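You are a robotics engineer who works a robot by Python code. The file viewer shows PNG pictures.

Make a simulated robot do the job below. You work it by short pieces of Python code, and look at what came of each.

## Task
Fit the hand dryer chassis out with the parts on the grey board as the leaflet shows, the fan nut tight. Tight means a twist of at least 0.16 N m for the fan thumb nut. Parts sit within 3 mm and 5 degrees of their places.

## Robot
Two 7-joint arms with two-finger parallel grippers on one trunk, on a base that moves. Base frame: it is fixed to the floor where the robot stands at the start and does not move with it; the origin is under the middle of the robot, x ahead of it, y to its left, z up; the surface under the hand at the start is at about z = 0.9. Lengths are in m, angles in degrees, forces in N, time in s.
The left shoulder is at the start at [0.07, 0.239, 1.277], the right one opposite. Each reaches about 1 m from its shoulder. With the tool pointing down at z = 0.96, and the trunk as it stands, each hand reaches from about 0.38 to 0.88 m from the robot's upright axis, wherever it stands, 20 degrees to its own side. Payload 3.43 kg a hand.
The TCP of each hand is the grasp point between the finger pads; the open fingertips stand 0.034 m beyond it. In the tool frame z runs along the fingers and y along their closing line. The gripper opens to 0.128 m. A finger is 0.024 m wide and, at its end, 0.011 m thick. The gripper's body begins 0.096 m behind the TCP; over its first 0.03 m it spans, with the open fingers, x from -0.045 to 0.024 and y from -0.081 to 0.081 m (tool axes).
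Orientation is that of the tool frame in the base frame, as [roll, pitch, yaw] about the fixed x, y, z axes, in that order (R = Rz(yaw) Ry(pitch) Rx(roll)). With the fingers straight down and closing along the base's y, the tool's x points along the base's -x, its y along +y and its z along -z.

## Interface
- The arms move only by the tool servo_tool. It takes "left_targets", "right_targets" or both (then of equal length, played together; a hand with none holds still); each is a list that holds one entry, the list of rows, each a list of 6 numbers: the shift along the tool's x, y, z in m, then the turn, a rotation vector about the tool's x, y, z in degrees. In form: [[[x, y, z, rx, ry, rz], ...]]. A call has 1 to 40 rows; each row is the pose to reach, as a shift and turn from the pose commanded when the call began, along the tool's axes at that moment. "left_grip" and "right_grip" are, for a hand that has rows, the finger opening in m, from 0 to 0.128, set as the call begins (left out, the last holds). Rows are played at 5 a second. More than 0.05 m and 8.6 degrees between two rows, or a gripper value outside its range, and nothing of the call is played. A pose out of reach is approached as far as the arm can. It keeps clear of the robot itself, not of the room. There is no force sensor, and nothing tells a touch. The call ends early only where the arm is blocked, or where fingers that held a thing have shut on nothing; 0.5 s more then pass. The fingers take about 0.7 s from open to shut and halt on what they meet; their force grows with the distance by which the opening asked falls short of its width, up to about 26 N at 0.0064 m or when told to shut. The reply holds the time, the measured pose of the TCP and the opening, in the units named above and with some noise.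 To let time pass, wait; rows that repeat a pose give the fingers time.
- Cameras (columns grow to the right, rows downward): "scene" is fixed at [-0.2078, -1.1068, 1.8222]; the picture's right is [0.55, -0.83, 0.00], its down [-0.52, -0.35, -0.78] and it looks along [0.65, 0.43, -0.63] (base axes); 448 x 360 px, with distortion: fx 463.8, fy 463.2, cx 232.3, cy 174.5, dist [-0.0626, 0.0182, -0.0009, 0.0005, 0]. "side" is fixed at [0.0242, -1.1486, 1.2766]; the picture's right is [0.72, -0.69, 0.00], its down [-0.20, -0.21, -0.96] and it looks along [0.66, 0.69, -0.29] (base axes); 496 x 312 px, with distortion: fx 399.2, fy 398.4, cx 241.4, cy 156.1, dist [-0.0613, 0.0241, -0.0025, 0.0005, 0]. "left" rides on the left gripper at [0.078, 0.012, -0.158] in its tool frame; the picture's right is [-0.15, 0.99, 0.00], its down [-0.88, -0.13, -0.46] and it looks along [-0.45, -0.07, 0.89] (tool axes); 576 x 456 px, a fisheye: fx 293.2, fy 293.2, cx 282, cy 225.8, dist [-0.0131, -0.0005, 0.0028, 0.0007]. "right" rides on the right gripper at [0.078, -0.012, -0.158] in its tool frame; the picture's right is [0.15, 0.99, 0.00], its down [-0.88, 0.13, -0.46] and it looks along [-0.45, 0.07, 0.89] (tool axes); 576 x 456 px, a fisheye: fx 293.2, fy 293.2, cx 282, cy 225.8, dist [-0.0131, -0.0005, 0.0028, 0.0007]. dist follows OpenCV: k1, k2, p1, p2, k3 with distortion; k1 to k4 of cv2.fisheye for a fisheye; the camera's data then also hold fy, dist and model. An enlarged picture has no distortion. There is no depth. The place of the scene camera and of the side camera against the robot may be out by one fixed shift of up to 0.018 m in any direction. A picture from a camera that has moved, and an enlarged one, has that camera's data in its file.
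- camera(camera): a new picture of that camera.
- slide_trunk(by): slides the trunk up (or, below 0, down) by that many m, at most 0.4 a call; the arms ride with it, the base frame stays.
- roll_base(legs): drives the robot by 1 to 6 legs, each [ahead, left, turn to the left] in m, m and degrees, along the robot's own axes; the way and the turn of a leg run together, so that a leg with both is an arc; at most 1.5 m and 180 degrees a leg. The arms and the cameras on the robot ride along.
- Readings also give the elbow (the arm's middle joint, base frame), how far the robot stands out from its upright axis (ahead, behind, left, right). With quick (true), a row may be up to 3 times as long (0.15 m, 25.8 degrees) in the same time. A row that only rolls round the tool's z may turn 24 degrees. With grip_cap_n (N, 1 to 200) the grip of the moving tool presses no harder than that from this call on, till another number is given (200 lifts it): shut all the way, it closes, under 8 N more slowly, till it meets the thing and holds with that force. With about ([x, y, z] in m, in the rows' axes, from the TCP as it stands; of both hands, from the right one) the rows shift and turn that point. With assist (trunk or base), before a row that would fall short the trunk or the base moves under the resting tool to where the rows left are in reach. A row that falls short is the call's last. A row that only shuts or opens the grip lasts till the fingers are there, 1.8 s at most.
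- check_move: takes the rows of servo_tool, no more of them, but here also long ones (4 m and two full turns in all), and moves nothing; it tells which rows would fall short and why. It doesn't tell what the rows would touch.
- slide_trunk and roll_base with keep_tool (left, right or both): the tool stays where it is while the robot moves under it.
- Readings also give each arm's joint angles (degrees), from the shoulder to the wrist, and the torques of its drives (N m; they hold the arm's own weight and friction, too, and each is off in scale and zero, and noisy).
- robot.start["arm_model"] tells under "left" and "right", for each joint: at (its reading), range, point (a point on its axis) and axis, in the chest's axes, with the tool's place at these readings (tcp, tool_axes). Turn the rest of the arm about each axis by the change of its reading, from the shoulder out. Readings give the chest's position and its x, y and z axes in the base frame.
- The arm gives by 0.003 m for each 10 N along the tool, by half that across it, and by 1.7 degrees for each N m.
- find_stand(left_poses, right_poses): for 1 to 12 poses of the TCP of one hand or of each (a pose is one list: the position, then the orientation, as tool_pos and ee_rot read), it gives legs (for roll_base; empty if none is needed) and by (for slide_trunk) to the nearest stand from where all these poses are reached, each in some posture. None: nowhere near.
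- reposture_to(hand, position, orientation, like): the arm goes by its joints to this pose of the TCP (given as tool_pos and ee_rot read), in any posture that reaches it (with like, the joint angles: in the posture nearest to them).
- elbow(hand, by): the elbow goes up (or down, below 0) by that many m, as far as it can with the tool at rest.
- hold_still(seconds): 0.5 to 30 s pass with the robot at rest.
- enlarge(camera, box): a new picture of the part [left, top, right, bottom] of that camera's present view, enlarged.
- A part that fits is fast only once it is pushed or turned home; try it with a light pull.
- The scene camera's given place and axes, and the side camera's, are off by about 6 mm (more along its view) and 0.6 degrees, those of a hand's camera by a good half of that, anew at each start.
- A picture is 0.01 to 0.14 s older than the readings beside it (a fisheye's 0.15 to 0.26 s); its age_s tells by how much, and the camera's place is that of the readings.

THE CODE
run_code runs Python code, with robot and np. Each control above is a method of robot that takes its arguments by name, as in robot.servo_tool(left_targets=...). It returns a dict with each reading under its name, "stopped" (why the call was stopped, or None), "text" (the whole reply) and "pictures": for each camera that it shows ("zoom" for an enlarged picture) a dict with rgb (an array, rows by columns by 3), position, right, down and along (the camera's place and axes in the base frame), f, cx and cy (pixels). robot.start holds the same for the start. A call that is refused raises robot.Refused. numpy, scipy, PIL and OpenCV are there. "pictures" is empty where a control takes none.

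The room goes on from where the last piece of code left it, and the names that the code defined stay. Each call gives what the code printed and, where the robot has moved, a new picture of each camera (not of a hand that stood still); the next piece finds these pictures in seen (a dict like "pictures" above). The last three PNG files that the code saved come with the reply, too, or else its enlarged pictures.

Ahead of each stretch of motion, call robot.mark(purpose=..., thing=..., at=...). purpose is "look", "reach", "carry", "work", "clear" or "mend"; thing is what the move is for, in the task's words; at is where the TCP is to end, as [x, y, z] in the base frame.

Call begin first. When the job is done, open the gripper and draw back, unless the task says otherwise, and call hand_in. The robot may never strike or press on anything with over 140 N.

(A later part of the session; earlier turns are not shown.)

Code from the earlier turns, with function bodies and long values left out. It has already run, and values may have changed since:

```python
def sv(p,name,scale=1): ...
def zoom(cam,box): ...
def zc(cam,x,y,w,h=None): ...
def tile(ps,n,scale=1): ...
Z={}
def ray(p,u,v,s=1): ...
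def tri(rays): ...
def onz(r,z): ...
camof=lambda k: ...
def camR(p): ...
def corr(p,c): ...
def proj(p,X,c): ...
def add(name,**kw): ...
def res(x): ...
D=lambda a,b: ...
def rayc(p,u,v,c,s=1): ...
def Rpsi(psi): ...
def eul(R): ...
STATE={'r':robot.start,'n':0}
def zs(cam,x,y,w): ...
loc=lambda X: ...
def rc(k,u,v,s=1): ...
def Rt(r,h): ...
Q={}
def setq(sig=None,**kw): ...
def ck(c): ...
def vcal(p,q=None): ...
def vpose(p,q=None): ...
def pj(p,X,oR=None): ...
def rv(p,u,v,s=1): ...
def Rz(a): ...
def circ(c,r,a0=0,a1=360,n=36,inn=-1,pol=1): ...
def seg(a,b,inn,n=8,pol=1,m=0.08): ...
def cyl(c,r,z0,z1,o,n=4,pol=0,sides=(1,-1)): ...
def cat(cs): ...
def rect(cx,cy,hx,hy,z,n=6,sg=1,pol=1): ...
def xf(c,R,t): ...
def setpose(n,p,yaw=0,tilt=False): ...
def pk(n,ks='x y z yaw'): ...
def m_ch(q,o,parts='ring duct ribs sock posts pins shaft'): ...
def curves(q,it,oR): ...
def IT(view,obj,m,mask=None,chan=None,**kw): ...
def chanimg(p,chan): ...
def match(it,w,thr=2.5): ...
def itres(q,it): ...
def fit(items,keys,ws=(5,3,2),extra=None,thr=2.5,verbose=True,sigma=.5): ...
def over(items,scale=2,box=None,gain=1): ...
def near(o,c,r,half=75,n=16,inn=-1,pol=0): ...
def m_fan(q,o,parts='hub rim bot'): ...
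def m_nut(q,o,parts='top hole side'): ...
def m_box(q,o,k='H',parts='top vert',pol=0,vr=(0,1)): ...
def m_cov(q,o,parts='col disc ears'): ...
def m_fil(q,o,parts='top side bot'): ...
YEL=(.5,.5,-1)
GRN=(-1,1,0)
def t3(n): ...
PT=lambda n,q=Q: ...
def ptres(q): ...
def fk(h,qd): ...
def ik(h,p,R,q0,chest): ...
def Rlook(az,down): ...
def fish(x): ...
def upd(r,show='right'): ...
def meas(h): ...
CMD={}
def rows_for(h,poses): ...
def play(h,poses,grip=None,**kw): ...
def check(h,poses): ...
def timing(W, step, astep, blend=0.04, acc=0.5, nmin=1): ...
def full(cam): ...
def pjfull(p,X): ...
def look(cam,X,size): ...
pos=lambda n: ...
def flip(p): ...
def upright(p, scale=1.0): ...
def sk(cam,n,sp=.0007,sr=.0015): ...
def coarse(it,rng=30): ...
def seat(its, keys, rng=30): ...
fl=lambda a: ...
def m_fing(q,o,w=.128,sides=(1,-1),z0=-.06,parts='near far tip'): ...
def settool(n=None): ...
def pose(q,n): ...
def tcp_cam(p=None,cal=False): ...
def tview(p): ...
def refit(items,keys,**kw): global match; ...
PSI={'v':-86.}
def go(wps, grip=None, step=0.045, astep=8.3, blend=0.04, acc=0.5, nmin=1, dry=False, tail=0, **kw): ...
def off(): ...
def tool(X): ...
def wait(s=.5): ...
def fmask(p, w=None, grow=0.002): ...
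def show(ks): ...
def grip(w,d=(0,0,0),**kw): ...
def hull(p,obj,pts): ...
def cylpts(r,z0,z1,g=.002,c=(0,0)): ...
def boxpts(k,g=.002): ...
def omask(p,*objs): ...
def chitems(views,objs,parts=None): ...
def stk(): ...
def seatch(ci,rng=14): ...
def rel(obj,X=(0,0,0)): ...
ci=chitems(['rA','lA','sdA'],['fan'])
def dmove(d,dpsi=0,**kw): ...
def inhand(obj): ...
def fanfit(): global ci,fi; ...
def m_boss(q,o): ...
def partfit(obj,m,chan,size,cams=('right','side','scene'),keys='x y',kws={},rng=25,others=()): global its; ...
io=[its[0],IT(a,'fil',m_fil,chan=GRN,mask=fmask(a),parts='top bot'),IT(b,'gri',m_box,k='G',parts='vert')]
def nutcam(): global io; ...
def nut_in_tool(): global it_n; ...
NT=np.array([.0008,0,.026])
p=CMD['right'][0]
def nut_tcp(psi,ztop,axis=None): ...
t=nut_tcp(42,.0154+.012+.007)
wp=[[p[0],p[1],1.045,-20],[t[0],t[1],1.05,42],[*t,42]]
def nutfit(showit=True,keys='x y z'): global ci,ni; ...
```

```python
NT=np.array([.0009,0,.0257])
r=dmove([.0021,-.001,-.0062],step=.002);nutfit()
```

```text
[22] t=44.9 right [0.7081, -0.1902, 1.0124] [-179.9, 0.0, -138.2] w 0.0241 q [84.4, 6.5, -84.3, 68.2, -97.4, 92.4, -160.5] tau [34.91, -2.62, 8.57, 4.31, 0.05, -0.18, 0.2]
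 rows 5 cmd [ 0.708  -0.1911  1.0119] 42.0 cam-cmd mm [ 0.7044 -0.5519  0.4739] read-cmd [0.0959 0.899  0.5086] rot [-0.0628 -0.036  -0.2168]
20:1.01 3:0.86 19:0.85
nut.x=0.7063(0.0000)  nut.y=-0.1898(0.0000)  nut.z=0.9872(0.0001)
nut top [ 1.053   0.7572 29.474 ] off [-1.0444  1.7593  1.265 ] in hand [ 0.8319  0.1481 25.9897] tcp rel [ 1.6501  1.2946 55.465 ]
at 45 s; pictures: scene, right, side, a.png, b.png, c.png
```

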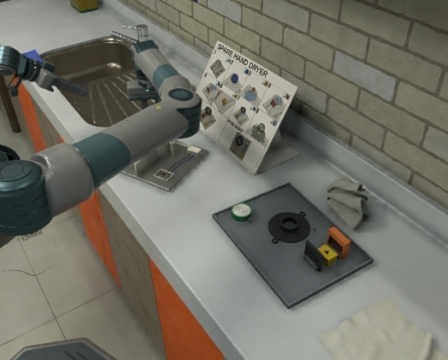

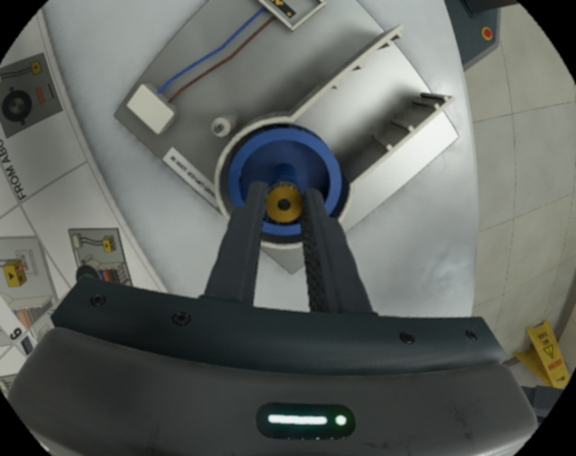

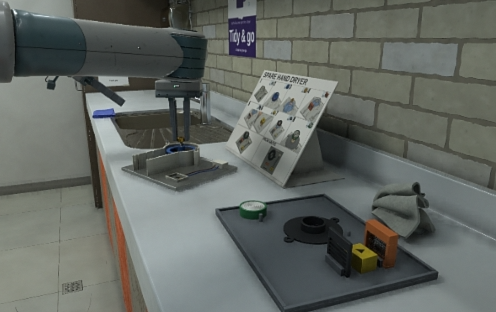

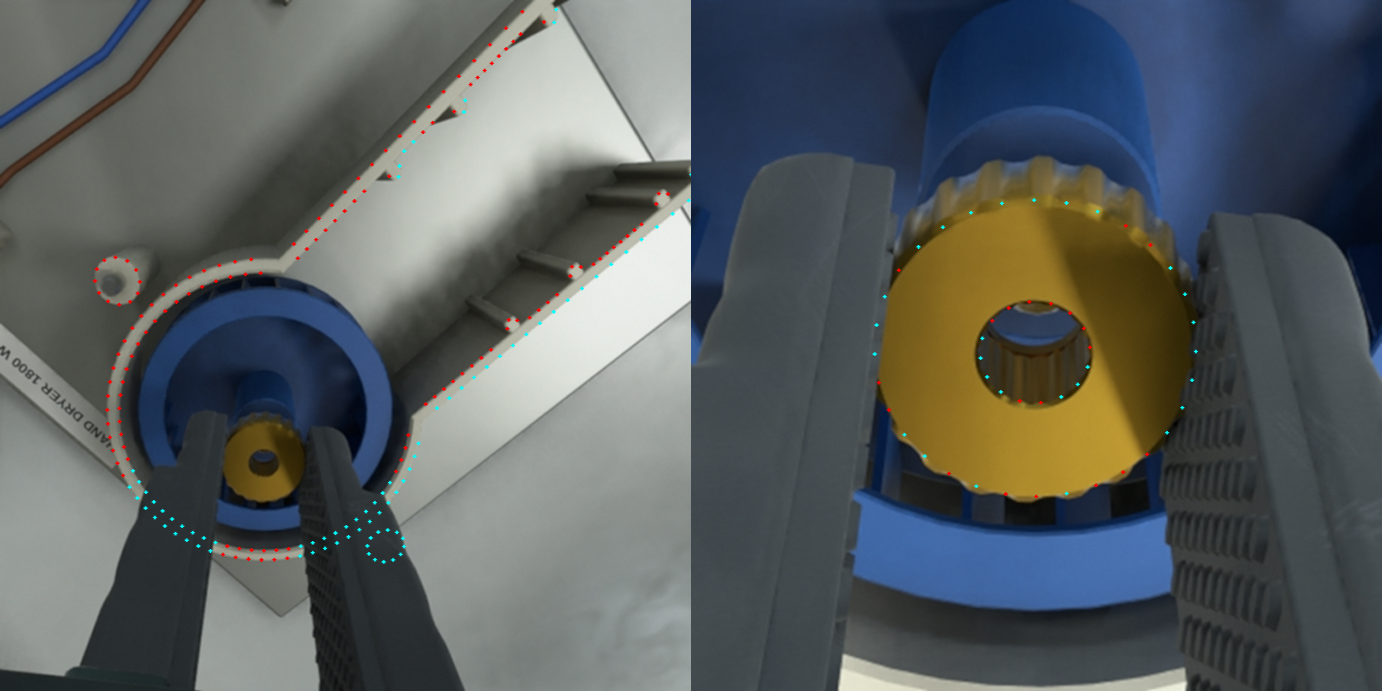

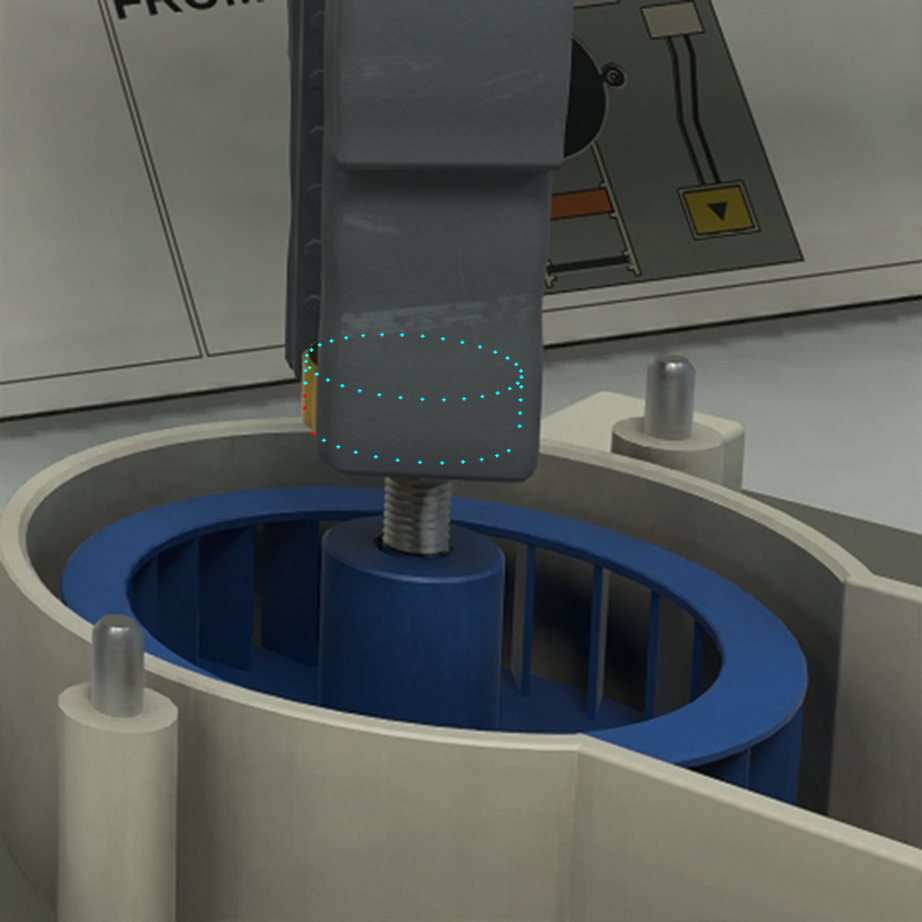

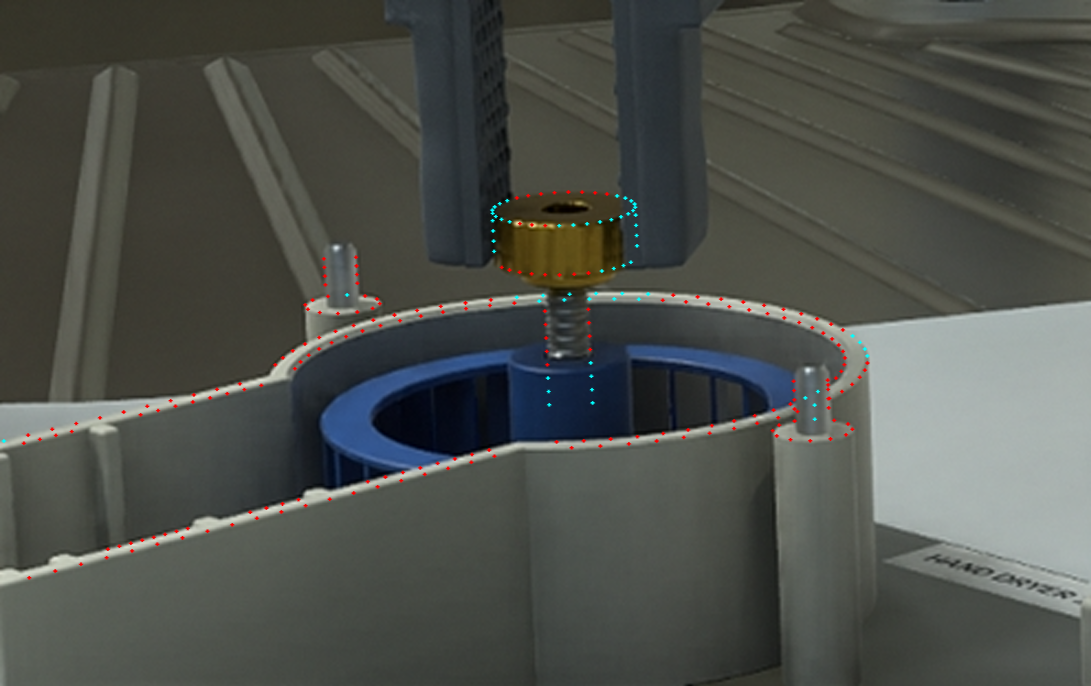

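```python
p=CMD['right'][0]
r=go([p+[-.0011,-.001,-.0008],p+[-.001,-.001,-.0065]],step=.0015,blend=.0005);nutfit()
```

```text
[23] t=46.2 right [0.7068, -0.1932, 1.0072] [-179.9, 0.1, -138.2] w 0.0241 q [83.9, 6.8, -84.5, 68.8, -97.6, 92.0, -160.3] tau [34.9, -1.79, 8.69, 4.72, 0.04, -0.04, 0.23]
 rows 6 cmd [ 0.707  -0.1921  1.0054] 42.0 cam-cmd mm [ 0.2315 -0.9167  0.8684] read-cmd [-0.2041 -1.101   1.8086] rot [ 0.0397 -0.1342 -0.2698]
25:1.24 1:2.67 21:1.02
nut.x=0.7051(0.0000)  nut.y=-0.1899(0.0000)  nut.z=0.9808(0.0001)
nut top [-0.1407  0.7401 23.1179] off [-1.5148  2.1309  2.3351] in hand [ 0.3154  0.3379 26.9158] tcp rel [ 0.1797  0.6663 50.0351]
at 46 s; pictures: scene, right, side, a.png, b.png, c.png
```

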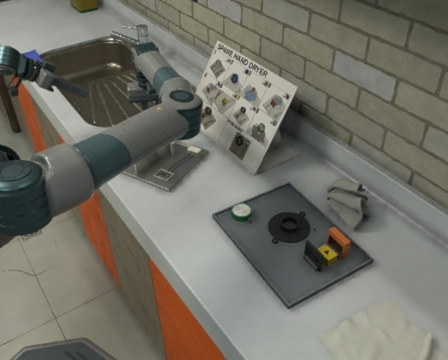

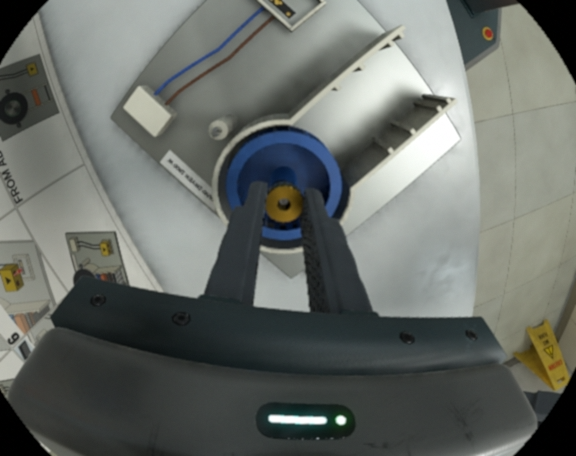

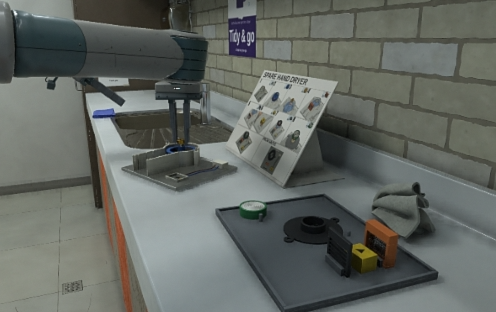

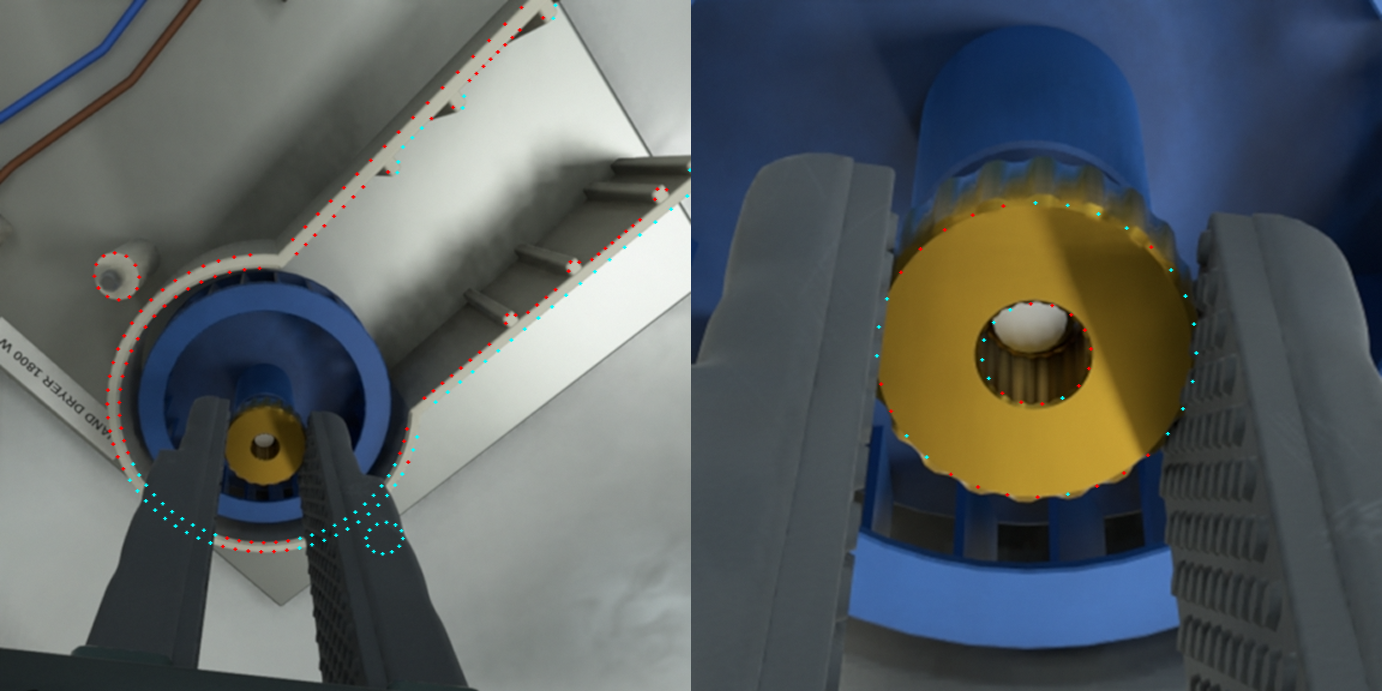

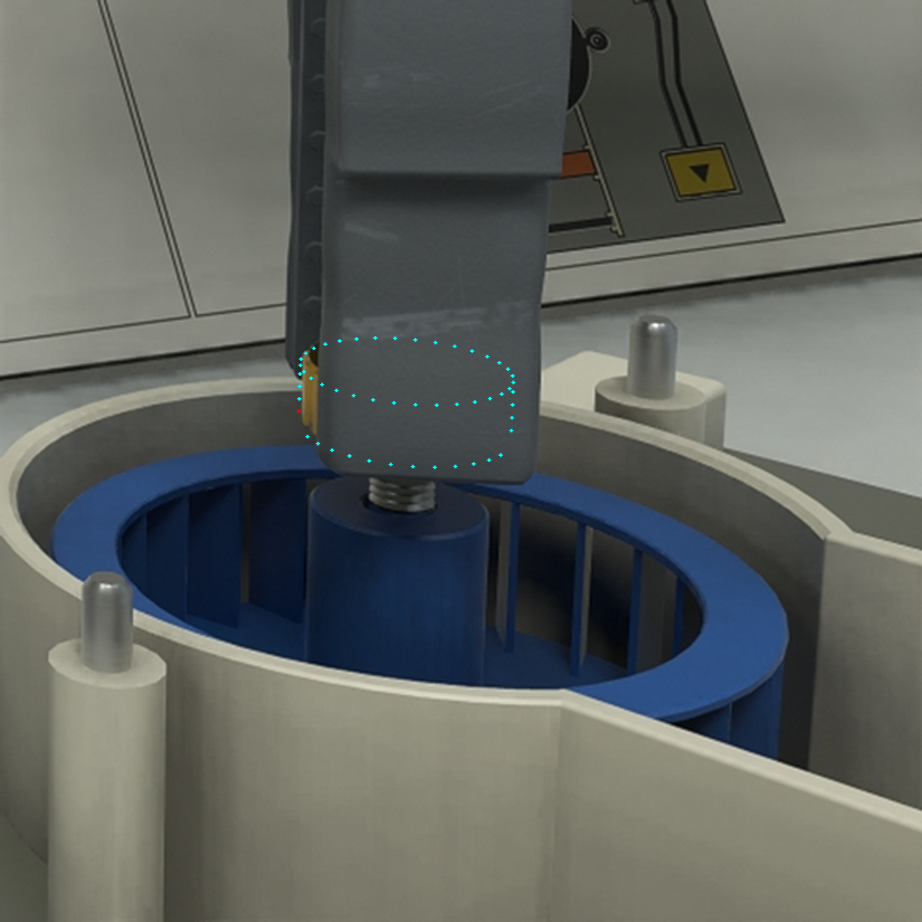

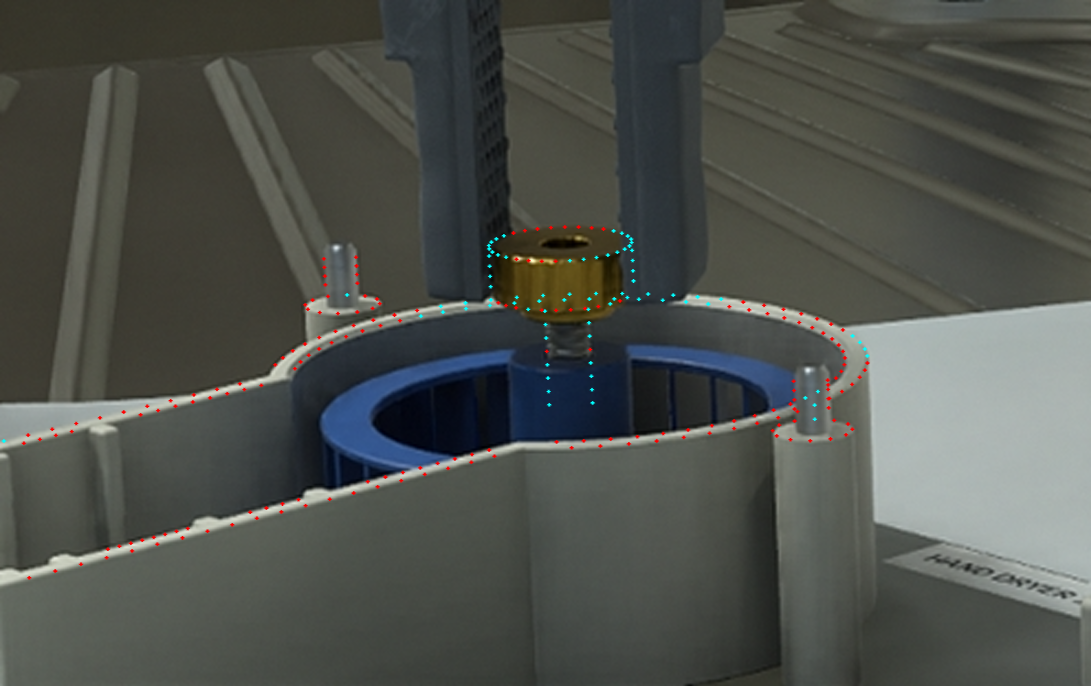

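```python
r=dmove([0,-.0002,-.005],step=.002);nutfit()
```

```text
[24] t=47.0 right [0.708, -0.1921, 1.0031] [-179.9, 0.1, -138.1] w 0.0241 q [83.7, 6.8, -84.6, 68.6, -97.8, 91.7, -160.5] tau [31.02, -1.34, 6.88, 3.71, -0.2, 0.19, 0.18]
 rows 4 cmd [ 0.707  -0.1923  1.0004] 42.0 cam-cmd mm [ 1.0983 -0.0725  2.8661] read-cmd [0.9959 0.199  2.7086] rot [-0.0478 -0.1231 -0.1731]
24:1.03 3:1.55 20:0.91
nut.x=0.7053(0.0000)  nut.y=-0.1906(0.0000)  nut.z=0.9782(0.0001)
nut top [ 0.0355  0.0389 20.5318] off [-1.0737  2.3964  3.4063] in hand [ 0.977  -0.0599 25.5719] tcp rel [ 0.6208  0.7317 46.1063]
at 47 s; pictures: scene, side, a.png, b.png, c.png
```

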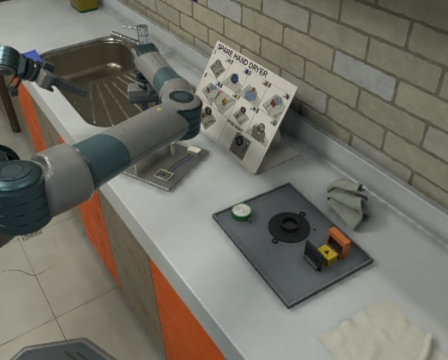

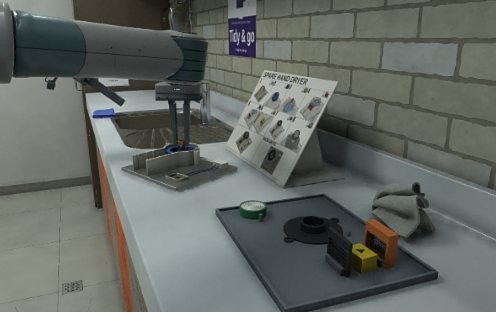

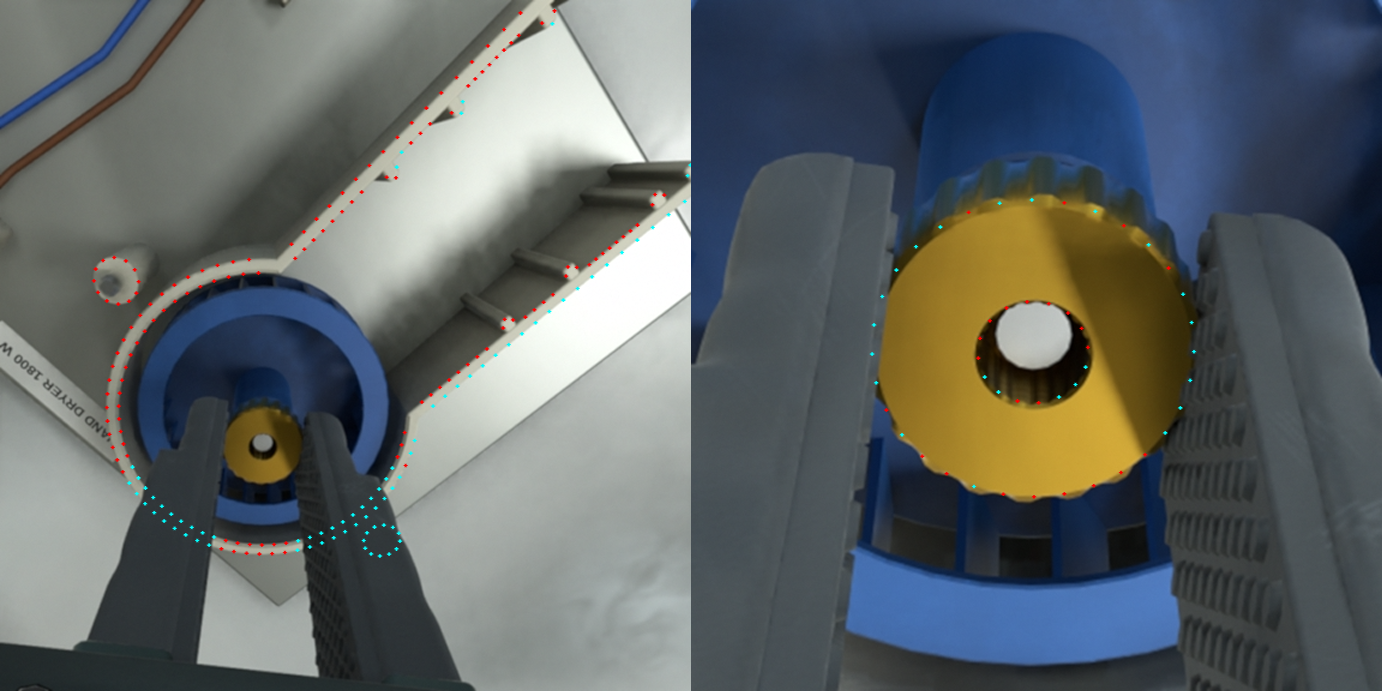

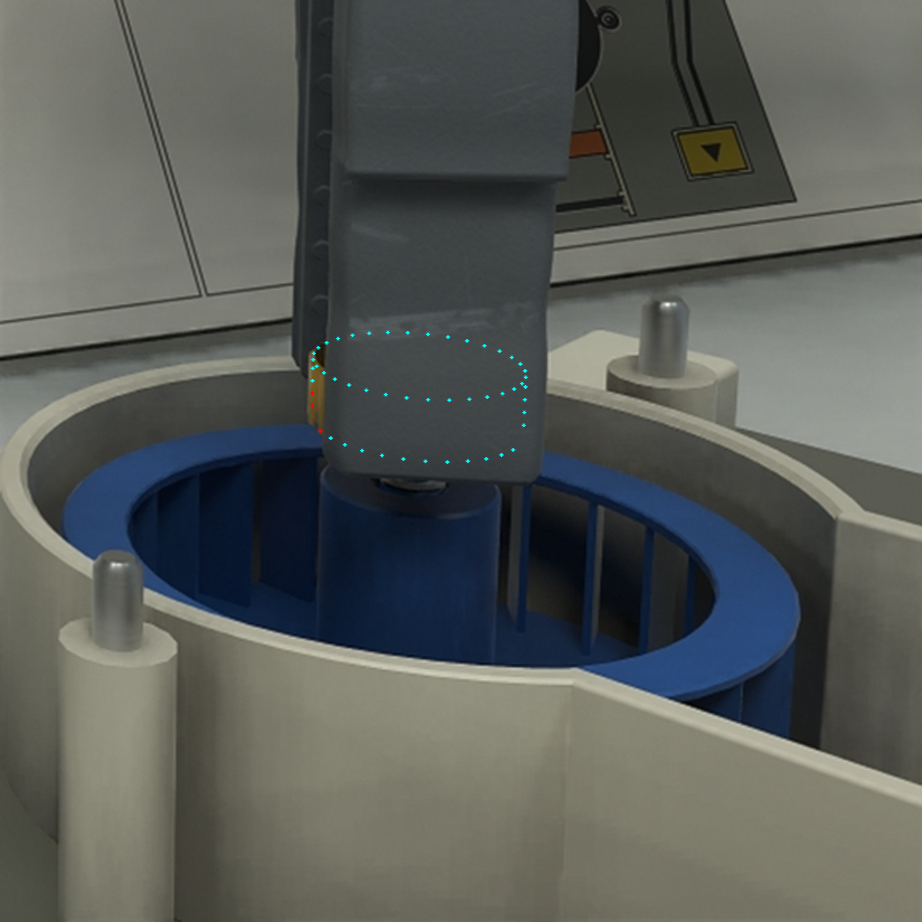

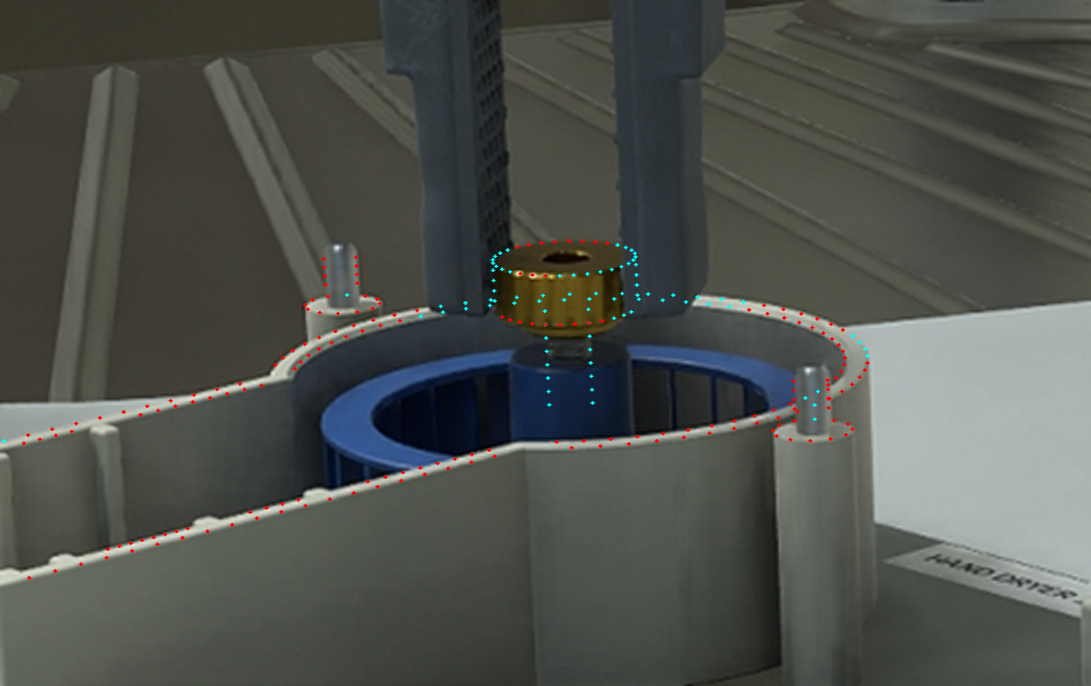

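```python
AX=np.array([.7061,-.1922])
def turn(dpsi,dz,per=15,ax=None,nt=None,grip=None,**kw):
    ax=AX if ax is None else ax;nt=NT if nt is None else nt
    p0=CMD['right'][0];psi0=PSI['v'];T=timing([[0,0,0,0],[0,0,0,dpsi]],1,per,acc=.5)[:,3];s=T/dpsi
    c0=p0[:2]+(Rpsi(psi0)@nt)[:2];poses=[]
    for a,k in zip(T,s):
        c=c0+(ax-c0)*min(1,abs(a)/45)
        poses.append((np.r_[c-(Rpsi(psi0+a)@nt)[:2],p0[2]+dz*k],Rpsi(psi0+a)))
    r=play('right',poses,grip,**kw)
    if not r['stopped']: PSI['v']=psi0+dpsi
    else:
        a=r['right_ee_rot'][2]-180;PSI['v']=a+360*round((psi0+dpsi/2-a)/360)
    print(' psi',PSI['v'],'yaw err',((r['right_ee_rot'][2]-180-PSI['v'])+180)%360-180,'cmd',CMD['right'][0]);return r
robot.mark(purpose='work',thing='fan thumb nut',at=fl(nut_tcp(0,.0144)))
try: r=turn(-160,-.0012)
except robot.Refused as e:
    print('refused',e);r=turn(-160,-.0012,per=8.4)
nutfit()
```

```text
[25] t=49.9 right [0.7066, -0.1923, 1.0031] [-180.0, 0.0, 62.2] w 0.0239 q [79.3, 6.1, -76.6, 68.6, -104.5, 97.0, -1.9] tau [30.62, -2.84, 7.35, 5.03, -0.04, -0.05, 0.29]
 psi -118.0 yaw err 0.19999999999998863 cmd [ 0.7057 -0.193   0.9992]
26:0.92 3:1.56 25:0.81
nut.x=0.7054(0.0000)  nut.y=-0.1909(0.0000)  nut.z=0.9776(0.0000)
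nut top [ 0.0415 -0.2624 19.9538] off [-0.6886  1.2793  4.2803] in hand [ 0.8712  0.0261 25.8276] tcp rel [-0.3207 -1.081  45.7803]
at 50 s; pictures: scene, right, side, a.png, b.png, c.png
```

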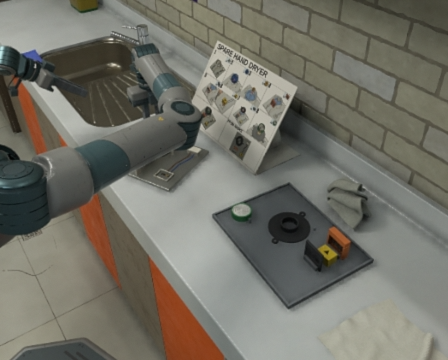

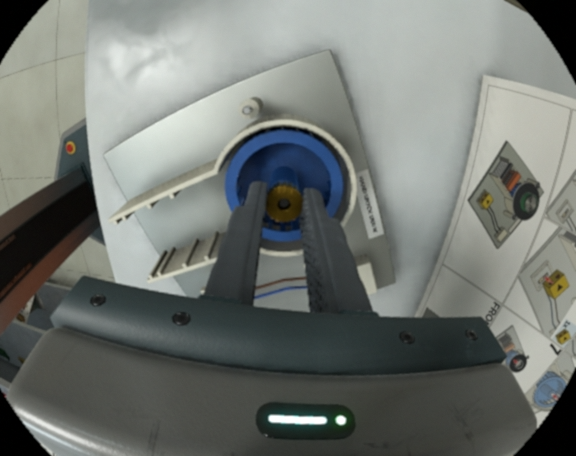

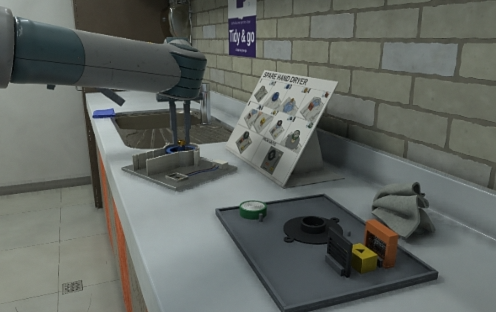

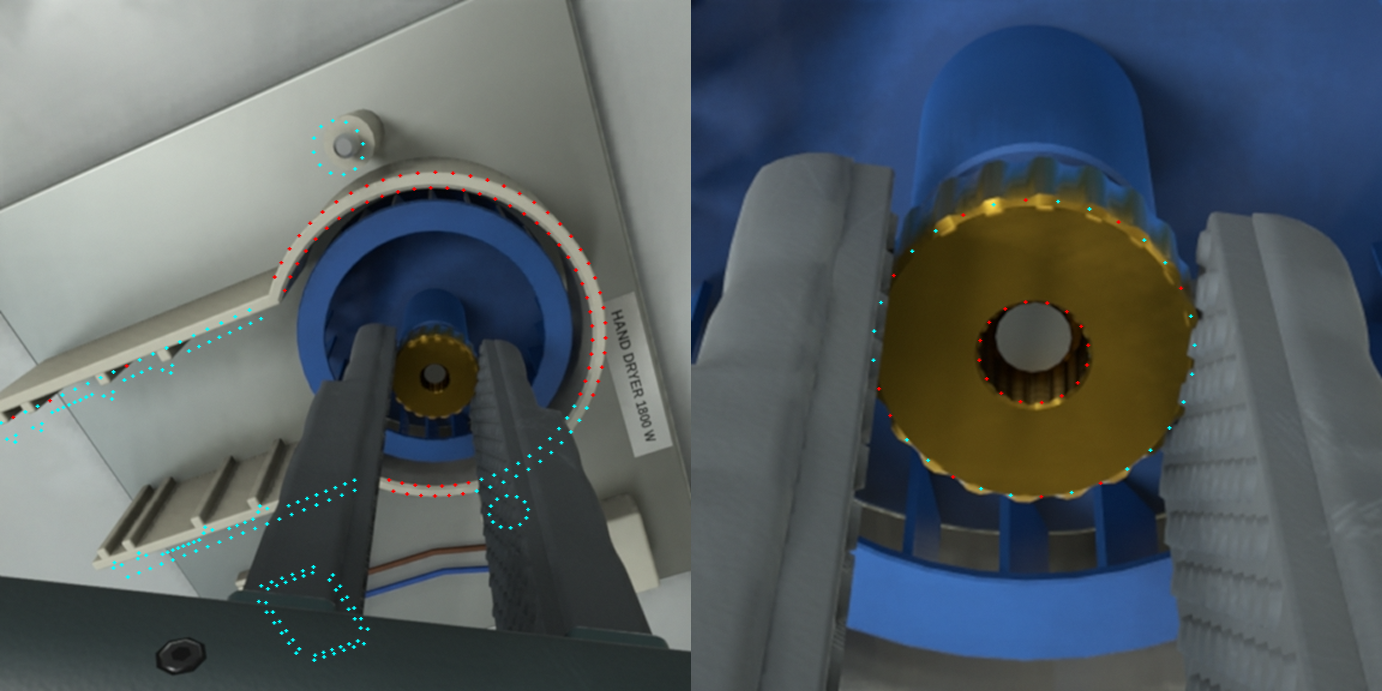

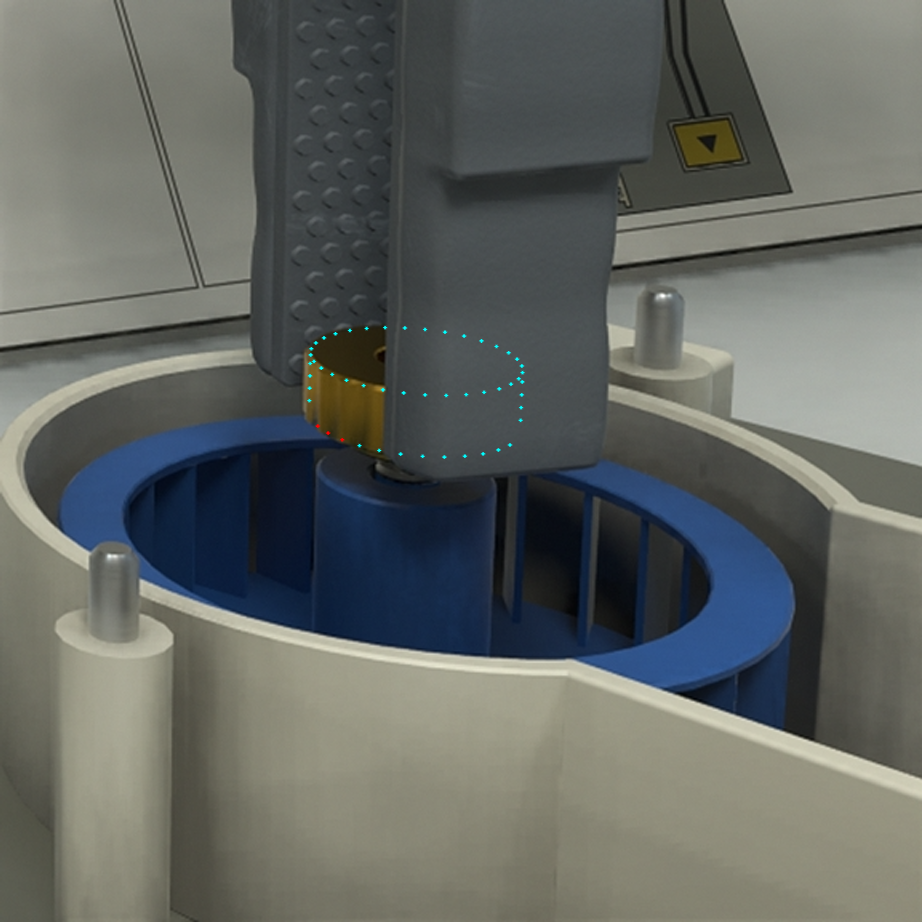

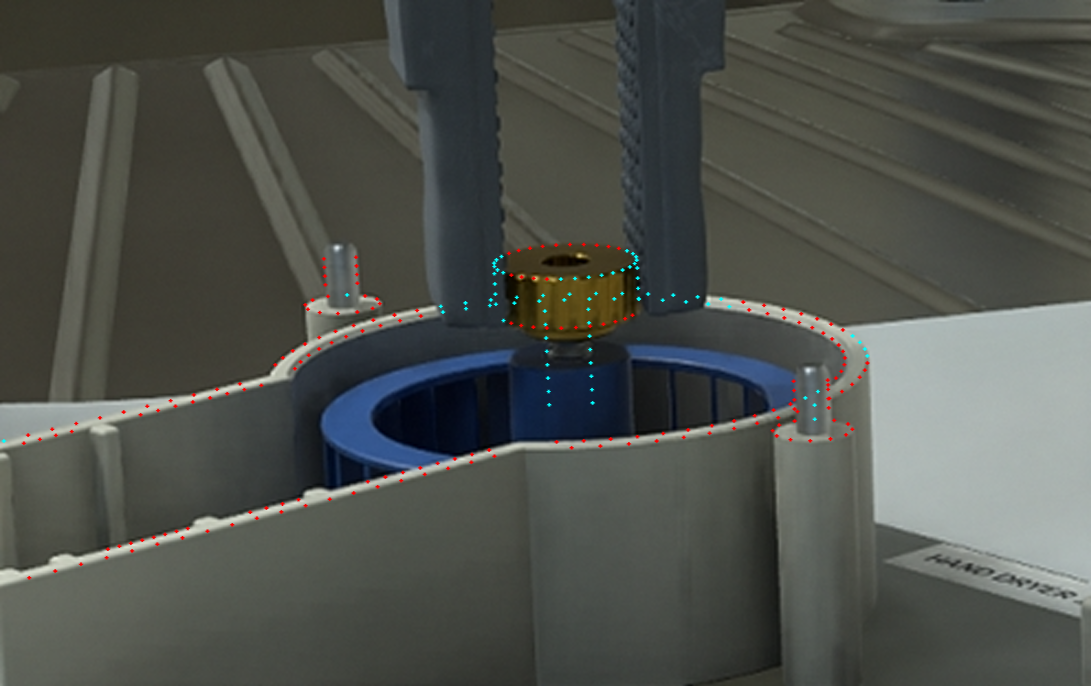

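```python
r=turn(-162,+.0012,per=20)
def nutside(save=True):
    global si
    p=zs('side',181,149,66);c=pos('ch');Q['nut.x'],Q['nut.y']=c[:2]
    si=[IT(p,'nut',m_nut,chan=YEL,parts='top bot',mask=fmask(p,grow=0)),IT(zs('side',178,165,100),'ch2',m_ch,parts='ring duct sock pins')]
    si[1]['mask']=fmask(si[1]['p']);setpose('ch2',c,Q['ch.yaw'])
    fit(si,['nut.z']+pk('ch2','x y yaw'),ws=(5,3,2),thr=1.5);print('nut top',rel('nut')[2]*1000,'chassis shift',(pos('ch2')-c)*1000,Q['ch2.yaw']-Q['ch.yaw'])
    if save: sv(over(si[0],2),'a.png')
nutside()
```

```text
[26] t=52.4 right [0.7072, -0.1919, 1.0025] [180.0, 0.0, -99.7] w 0.0239 q [73.7, 4.1, -66.0, 68.4, -114.4, 103.9, 157.5] tau [31.07, -3.41, 7.09, 6.5, 0.12, 0.13, 0.3]
 psi -280.0 yaw err 0.30000000000001137 cmd [ 0.7063 -0.1913  1.0004]
11:0.78 211:0.52
nut.z=0.9771(0.0001)  ch2.x=0.7054(0.0001)  ch2.y=-0.1907(0.0001)  ch2.yaw=3.9572(0.0423)
nut top 19.440377461014236 chassis shift [ 0.0629 -0.0811  0.    ] -0.08547328955779765
at 52 s; pictures: scene, right, side, a.png
```

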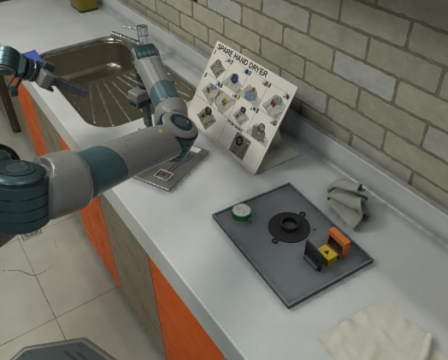

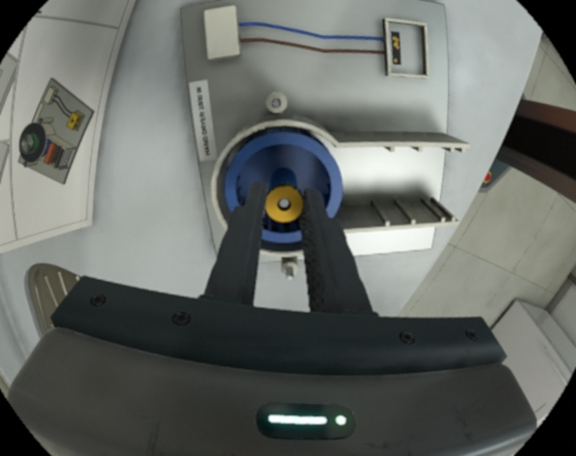

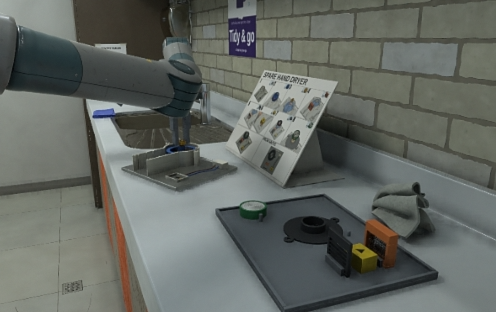

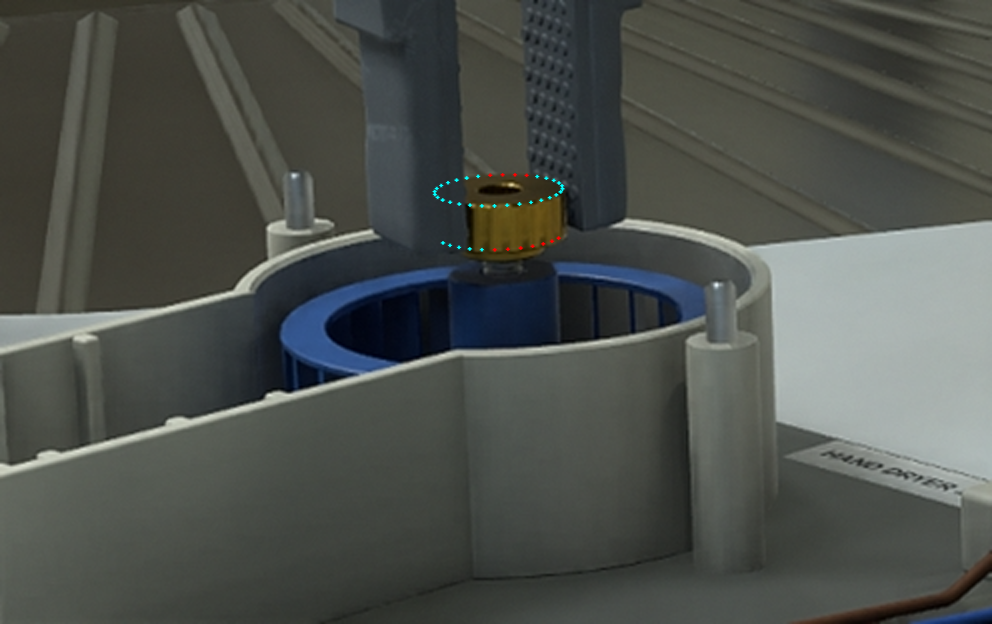

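```python
NT=np.array([0,0,.024]);AX=np.array([.7062,-.1921])
def stroke(dpsi=-320,dz=-.0011,back_dz=0):
    grip(.034)
    r=turn(40-PSI['v'],back_dz,per=23)
    assert not r['stopped']
    r=grip(0.);assert .022<r['right_grip_width']<.026
    print('nut in tool',nut_in_tool()*1000)
    r=turn(dpsi,dz,per=22);print('elbow',r['right_elbow']);assert not r['stopped']
    Q['nut.z']+=dpsi/360*.00125;nutside()
stroke()
```

```text
[27] t=52.9 right [0.7069, -0.1928, 1.0006] [179.9, -0.1, -99.8] w 0.0341 q [73.5, 4.1, -66.0, 68.4, -114.5, 103.9, 157.6] tau [35.19, -2.81, 7.96, 7.44, 0.13, -0.04, 0.25]
 rows 1 cmd [ 0.7063 -0.1913  1.0004] -280.0 cam-cmd mm [ 0.1751 -0.6863 -0.263 ] read-cmd [ 0.6437 -1.4863  0.2086] rot [-0.1229  0.1114  0.1682]
[28] t=56.4 right [0.7068, -0.1932, 1.001] [180.0, -0.3, -140.0] w 0.0341 q [84.8, 6.7, -87.3, 68.3, -95.7, 90.1, -158.5] tau [35.66, -2.7, 8.54, 4.18, 0.16, -0.1, 0.22]
 psi 40.0 yaw err 0.0 cmd [ 0.7062 -0.1921  1.0004]
[29] t=57.0 right [0.7062, -0.1927, 1.0007] [-179.8, 0.2, -140.1] w 0.0246 q [84.8, 7.0, -87.2, 69.0, -96.0, 89.8, -158.1] tau [34.58, -2.01, 8.62, 4.17, 0.15, 0.25, 0.28]
 rows 1 cmd [ 0.7062 -0.1921  1.0004] 40.0 cam-cmd mm [-0.6904 -2.3299 -0.2412] read-cmd [ 0.     -0.6     0.3086] rot [-0.0569 -0.1189 -0.1136]
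32:1.02
nutT.x=0.0008(0.0001)  nutT.y=0.0001(0.0000)  nutT.z=-0.0217(0.0003)
nut in tool [ 0.8149 -0.1346 21.6721]
[30] t=60.7 right [0.7061, -0.1933, 0.999] [-179.9, -0.1, -100.0] w 0.0245 q [74.4, 4.6, -67.8, 68.6, -112.9, 102.7, 158.3] tau [32.05, -4.19, 7.63, 6.86, 0.49, 0.02, 0.33]
 psi -280.0 yaw err 0.0 cmd [ 0.7062 -0.1921  0.9993]
elbow [0.5029, -0.4605, 1.1776]
12:0.69 210:0.52
nut.z=0.9760(0.0001)  ch2.x=0.7054(0.0001)  ch2.y=-0.1907(0.0001)  ch2.yaw=3.9546(0.0424)
nut top 18.332564598848467 chassis shift [ 0.0779 -0.0822  0.    ] -0.08805181743726331
at 61 s; pictures: scene, right, side, a.png
```

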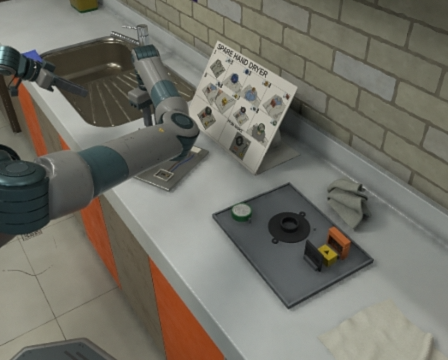

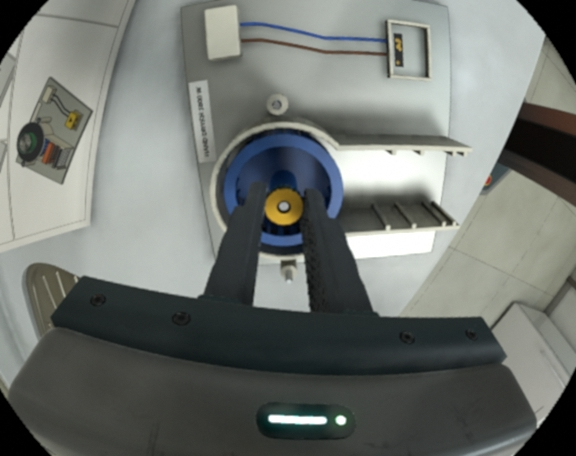

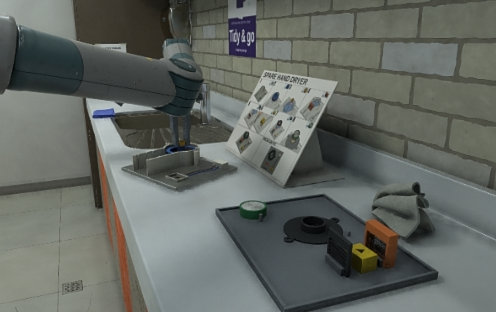

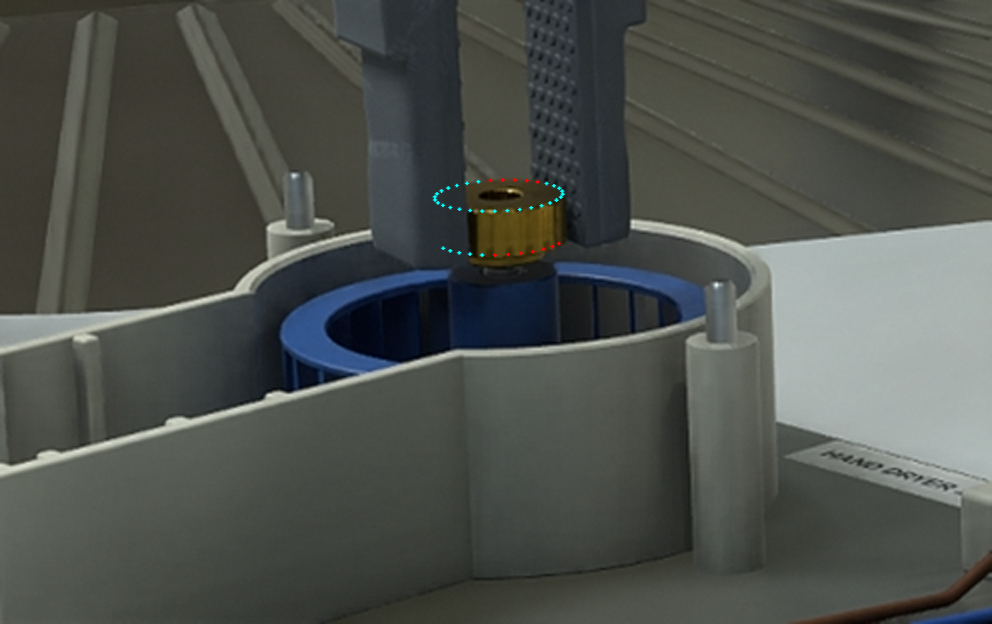

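```python
AX=np.array([.7060,-.1923])
stroke(back_dz=.001);stroke()
a=look('left',pos('nut')-[0,0,.01],.05);sv(flip(a),'b.png',1.5)
```

```text
[31] t=61.3 right [0.7055, -0.1934, 0.9985] [180.0, -0.2, -100.1] w 0.0341 q [74.3, 4.5, -67.8, 68.6, -112.9, 102.7, 158.4] tau [35.16, -2.74, 7.91, 7.27, 0.07, -0.1, 0.19]
 rows 1 cmd [ 0.7062 -0.1921  0.9993] -280.0 cam-cmd mm [-0.2984 -0.1611 -0.236 ] read-cmd [-0.7    -1.3    -0.7914] rot [-0.1774  0.0622 -0.1498]
[32] t=64.8 right [0.7068, -0.1923, 1.0002] [-179.9, -0.3, -140.0] w 0.0341 q [85.0, 6.7, -87.5, 68.4, -95.6, 90.0, -158.5] tau [35.61, -2.71, 8.61, 4.23, 0.1, -0.03, 0.25]
 psi 40.0 yaw err 0.0 cmd [ 0.706  -0.1923  1.0003]
[33] t=65.4 right [0.7068, -0.1924, 1.0002] [-179.8, -0.3, -140.0] w 0.0248 q [85.0, 6.7, -87.5, 68.4, -95.6, 90.0, -158.4] tau [34.71, -2.23, 8.41, 5.0, 0.33, -0.09, 0.29]
 rows 1 cmd [ 0.706  -0.1923  1.0003] 40.0 cam-cmd mm [ 1.1648 -0.7464  0.1176] read-cmd [ 0.8    -0.1    -0.0914] rot [-0.3203 -0.0389  0.0076]
32:0.95
nutT.x=0.0012(0.0001)  nutT.y=0.0003(0.0000)  nutT.z=-0.0227(0.0002)
nut in tool [ 1.1874 -0.3118 22.7094]
[34] t=69.1 right [0.7067, -0.1923, 0.9986] [180.0, 0.0, -100.2] w 0.0247 q [74.6, 4.7, -68.2, 68.6, -112.4, 102.3, 158.6] tau [31.88, -3.95, 7.5, 6.51, 0.34, 0.17, 0.34]
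 psi -280.0 yaw err -0.19999999999998863 cmd [ 0.706  -0.1923  0.9992]
elbow [0.501, -0.4626, 1.1767]
12:0.69 214:0.51
nut.z=0.9749(0.0001)  ch2.x=0.7054(0.0001)  ch2.y=-0.1907(0.0001)  ch2.yaw=3.9536(0.0422)
nut top 17.193246506225222 chassis shift [ 0.083  -0.0847  0.    ] -0.08903736785060312
[35] t=70.0 right [0.7062, -0.193, 0.9973] [179.9, 0.0, -100.0] w 0.0339 q [74.6, 4.8, -68.3, 68.6, -112.3, 102.4, 158.4] tau [35.4, -2.78, 8.14, 7.15, 0.16, -0.04, 0.27]
 rows 1 cmd [ 0.706  -0.1923  0.9992] -280.0 cam-cmd mm [-0.4886 -2.3956  0.739 ] read-cmd [ 0.2    -0.7    -1.8914] rot [-0.0461  0.2022 -0.0734]
[36] t=73.4 right [0.7061, -0.1931, 0.9988] [-179.9, -0.1, -140.0] w 0.0339 q [84.2, 6.7, -86.4, 68.5, -96.5, 90.5, -158.5] tau [35.68, -2.87, 8.49, 4.37, 0.13, -0.08, 0.25]
 psi 40.0 yaw err 0.0 cmd [ 0.706  -0.1923  0.9992]
[37] t=74.0 right [0.7066, -0.1935, 0.9988] [-179.9, 0.0, -140.1] w 0.0247 q [84.3, 6.7, -86.5, 68.5, -96.6, 90.5, -158.4] tau [34.49, -2.67, 8.38, 5.22, 0.57, -0.1, 0.16]
 rows 1 cmd [ 0.706  -0.1923  0.9992] 40.0 cam-cmd mm [ 0.1137 -1.3184  0.0859] read-cmd [ 0.6    -1.2    -0.3914] rot [-0.2067  0.1232 -0.0866]
29:0.84
nutT.x=0.0008(0.0001)  nutT.y=0.0002(0.0000)  nutT.z=-0.0234(0.0002)
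nut in tool [ 0.7749 -0.1649 23.3663]
[38] t=77.7 right [0.7071, -0.1921, 0.9969] [-179.8, 0.1, -100.1] w 0.0247 q [74.7, 4.8, -68.6, 68.7, -112.1, 102.0, 158.6] tau [33.88, -3.69, 8.21, 7.07, 0.26, 0.1, 0.26]
 psi -280.0 yaw err -0.10000000000002274 cmd [ 0.706  -0.1923  0.9981]
elbow [0.501, -0.4621, 1.1784]
13:0.86 211:0.52
nut.z=0.9737(0.0001)  ch2.x=0.7054(0.0001)  ch2.y=-0.1907(0.0001)  ch2.yaw=3.9524(0.0418)
nut top 16.055271228519906 chassis shift [ 0.0565 -0.0792  0.    ] -0.0902821251257393
at 78 s; pictures: scene, side, a.png, b.png
```

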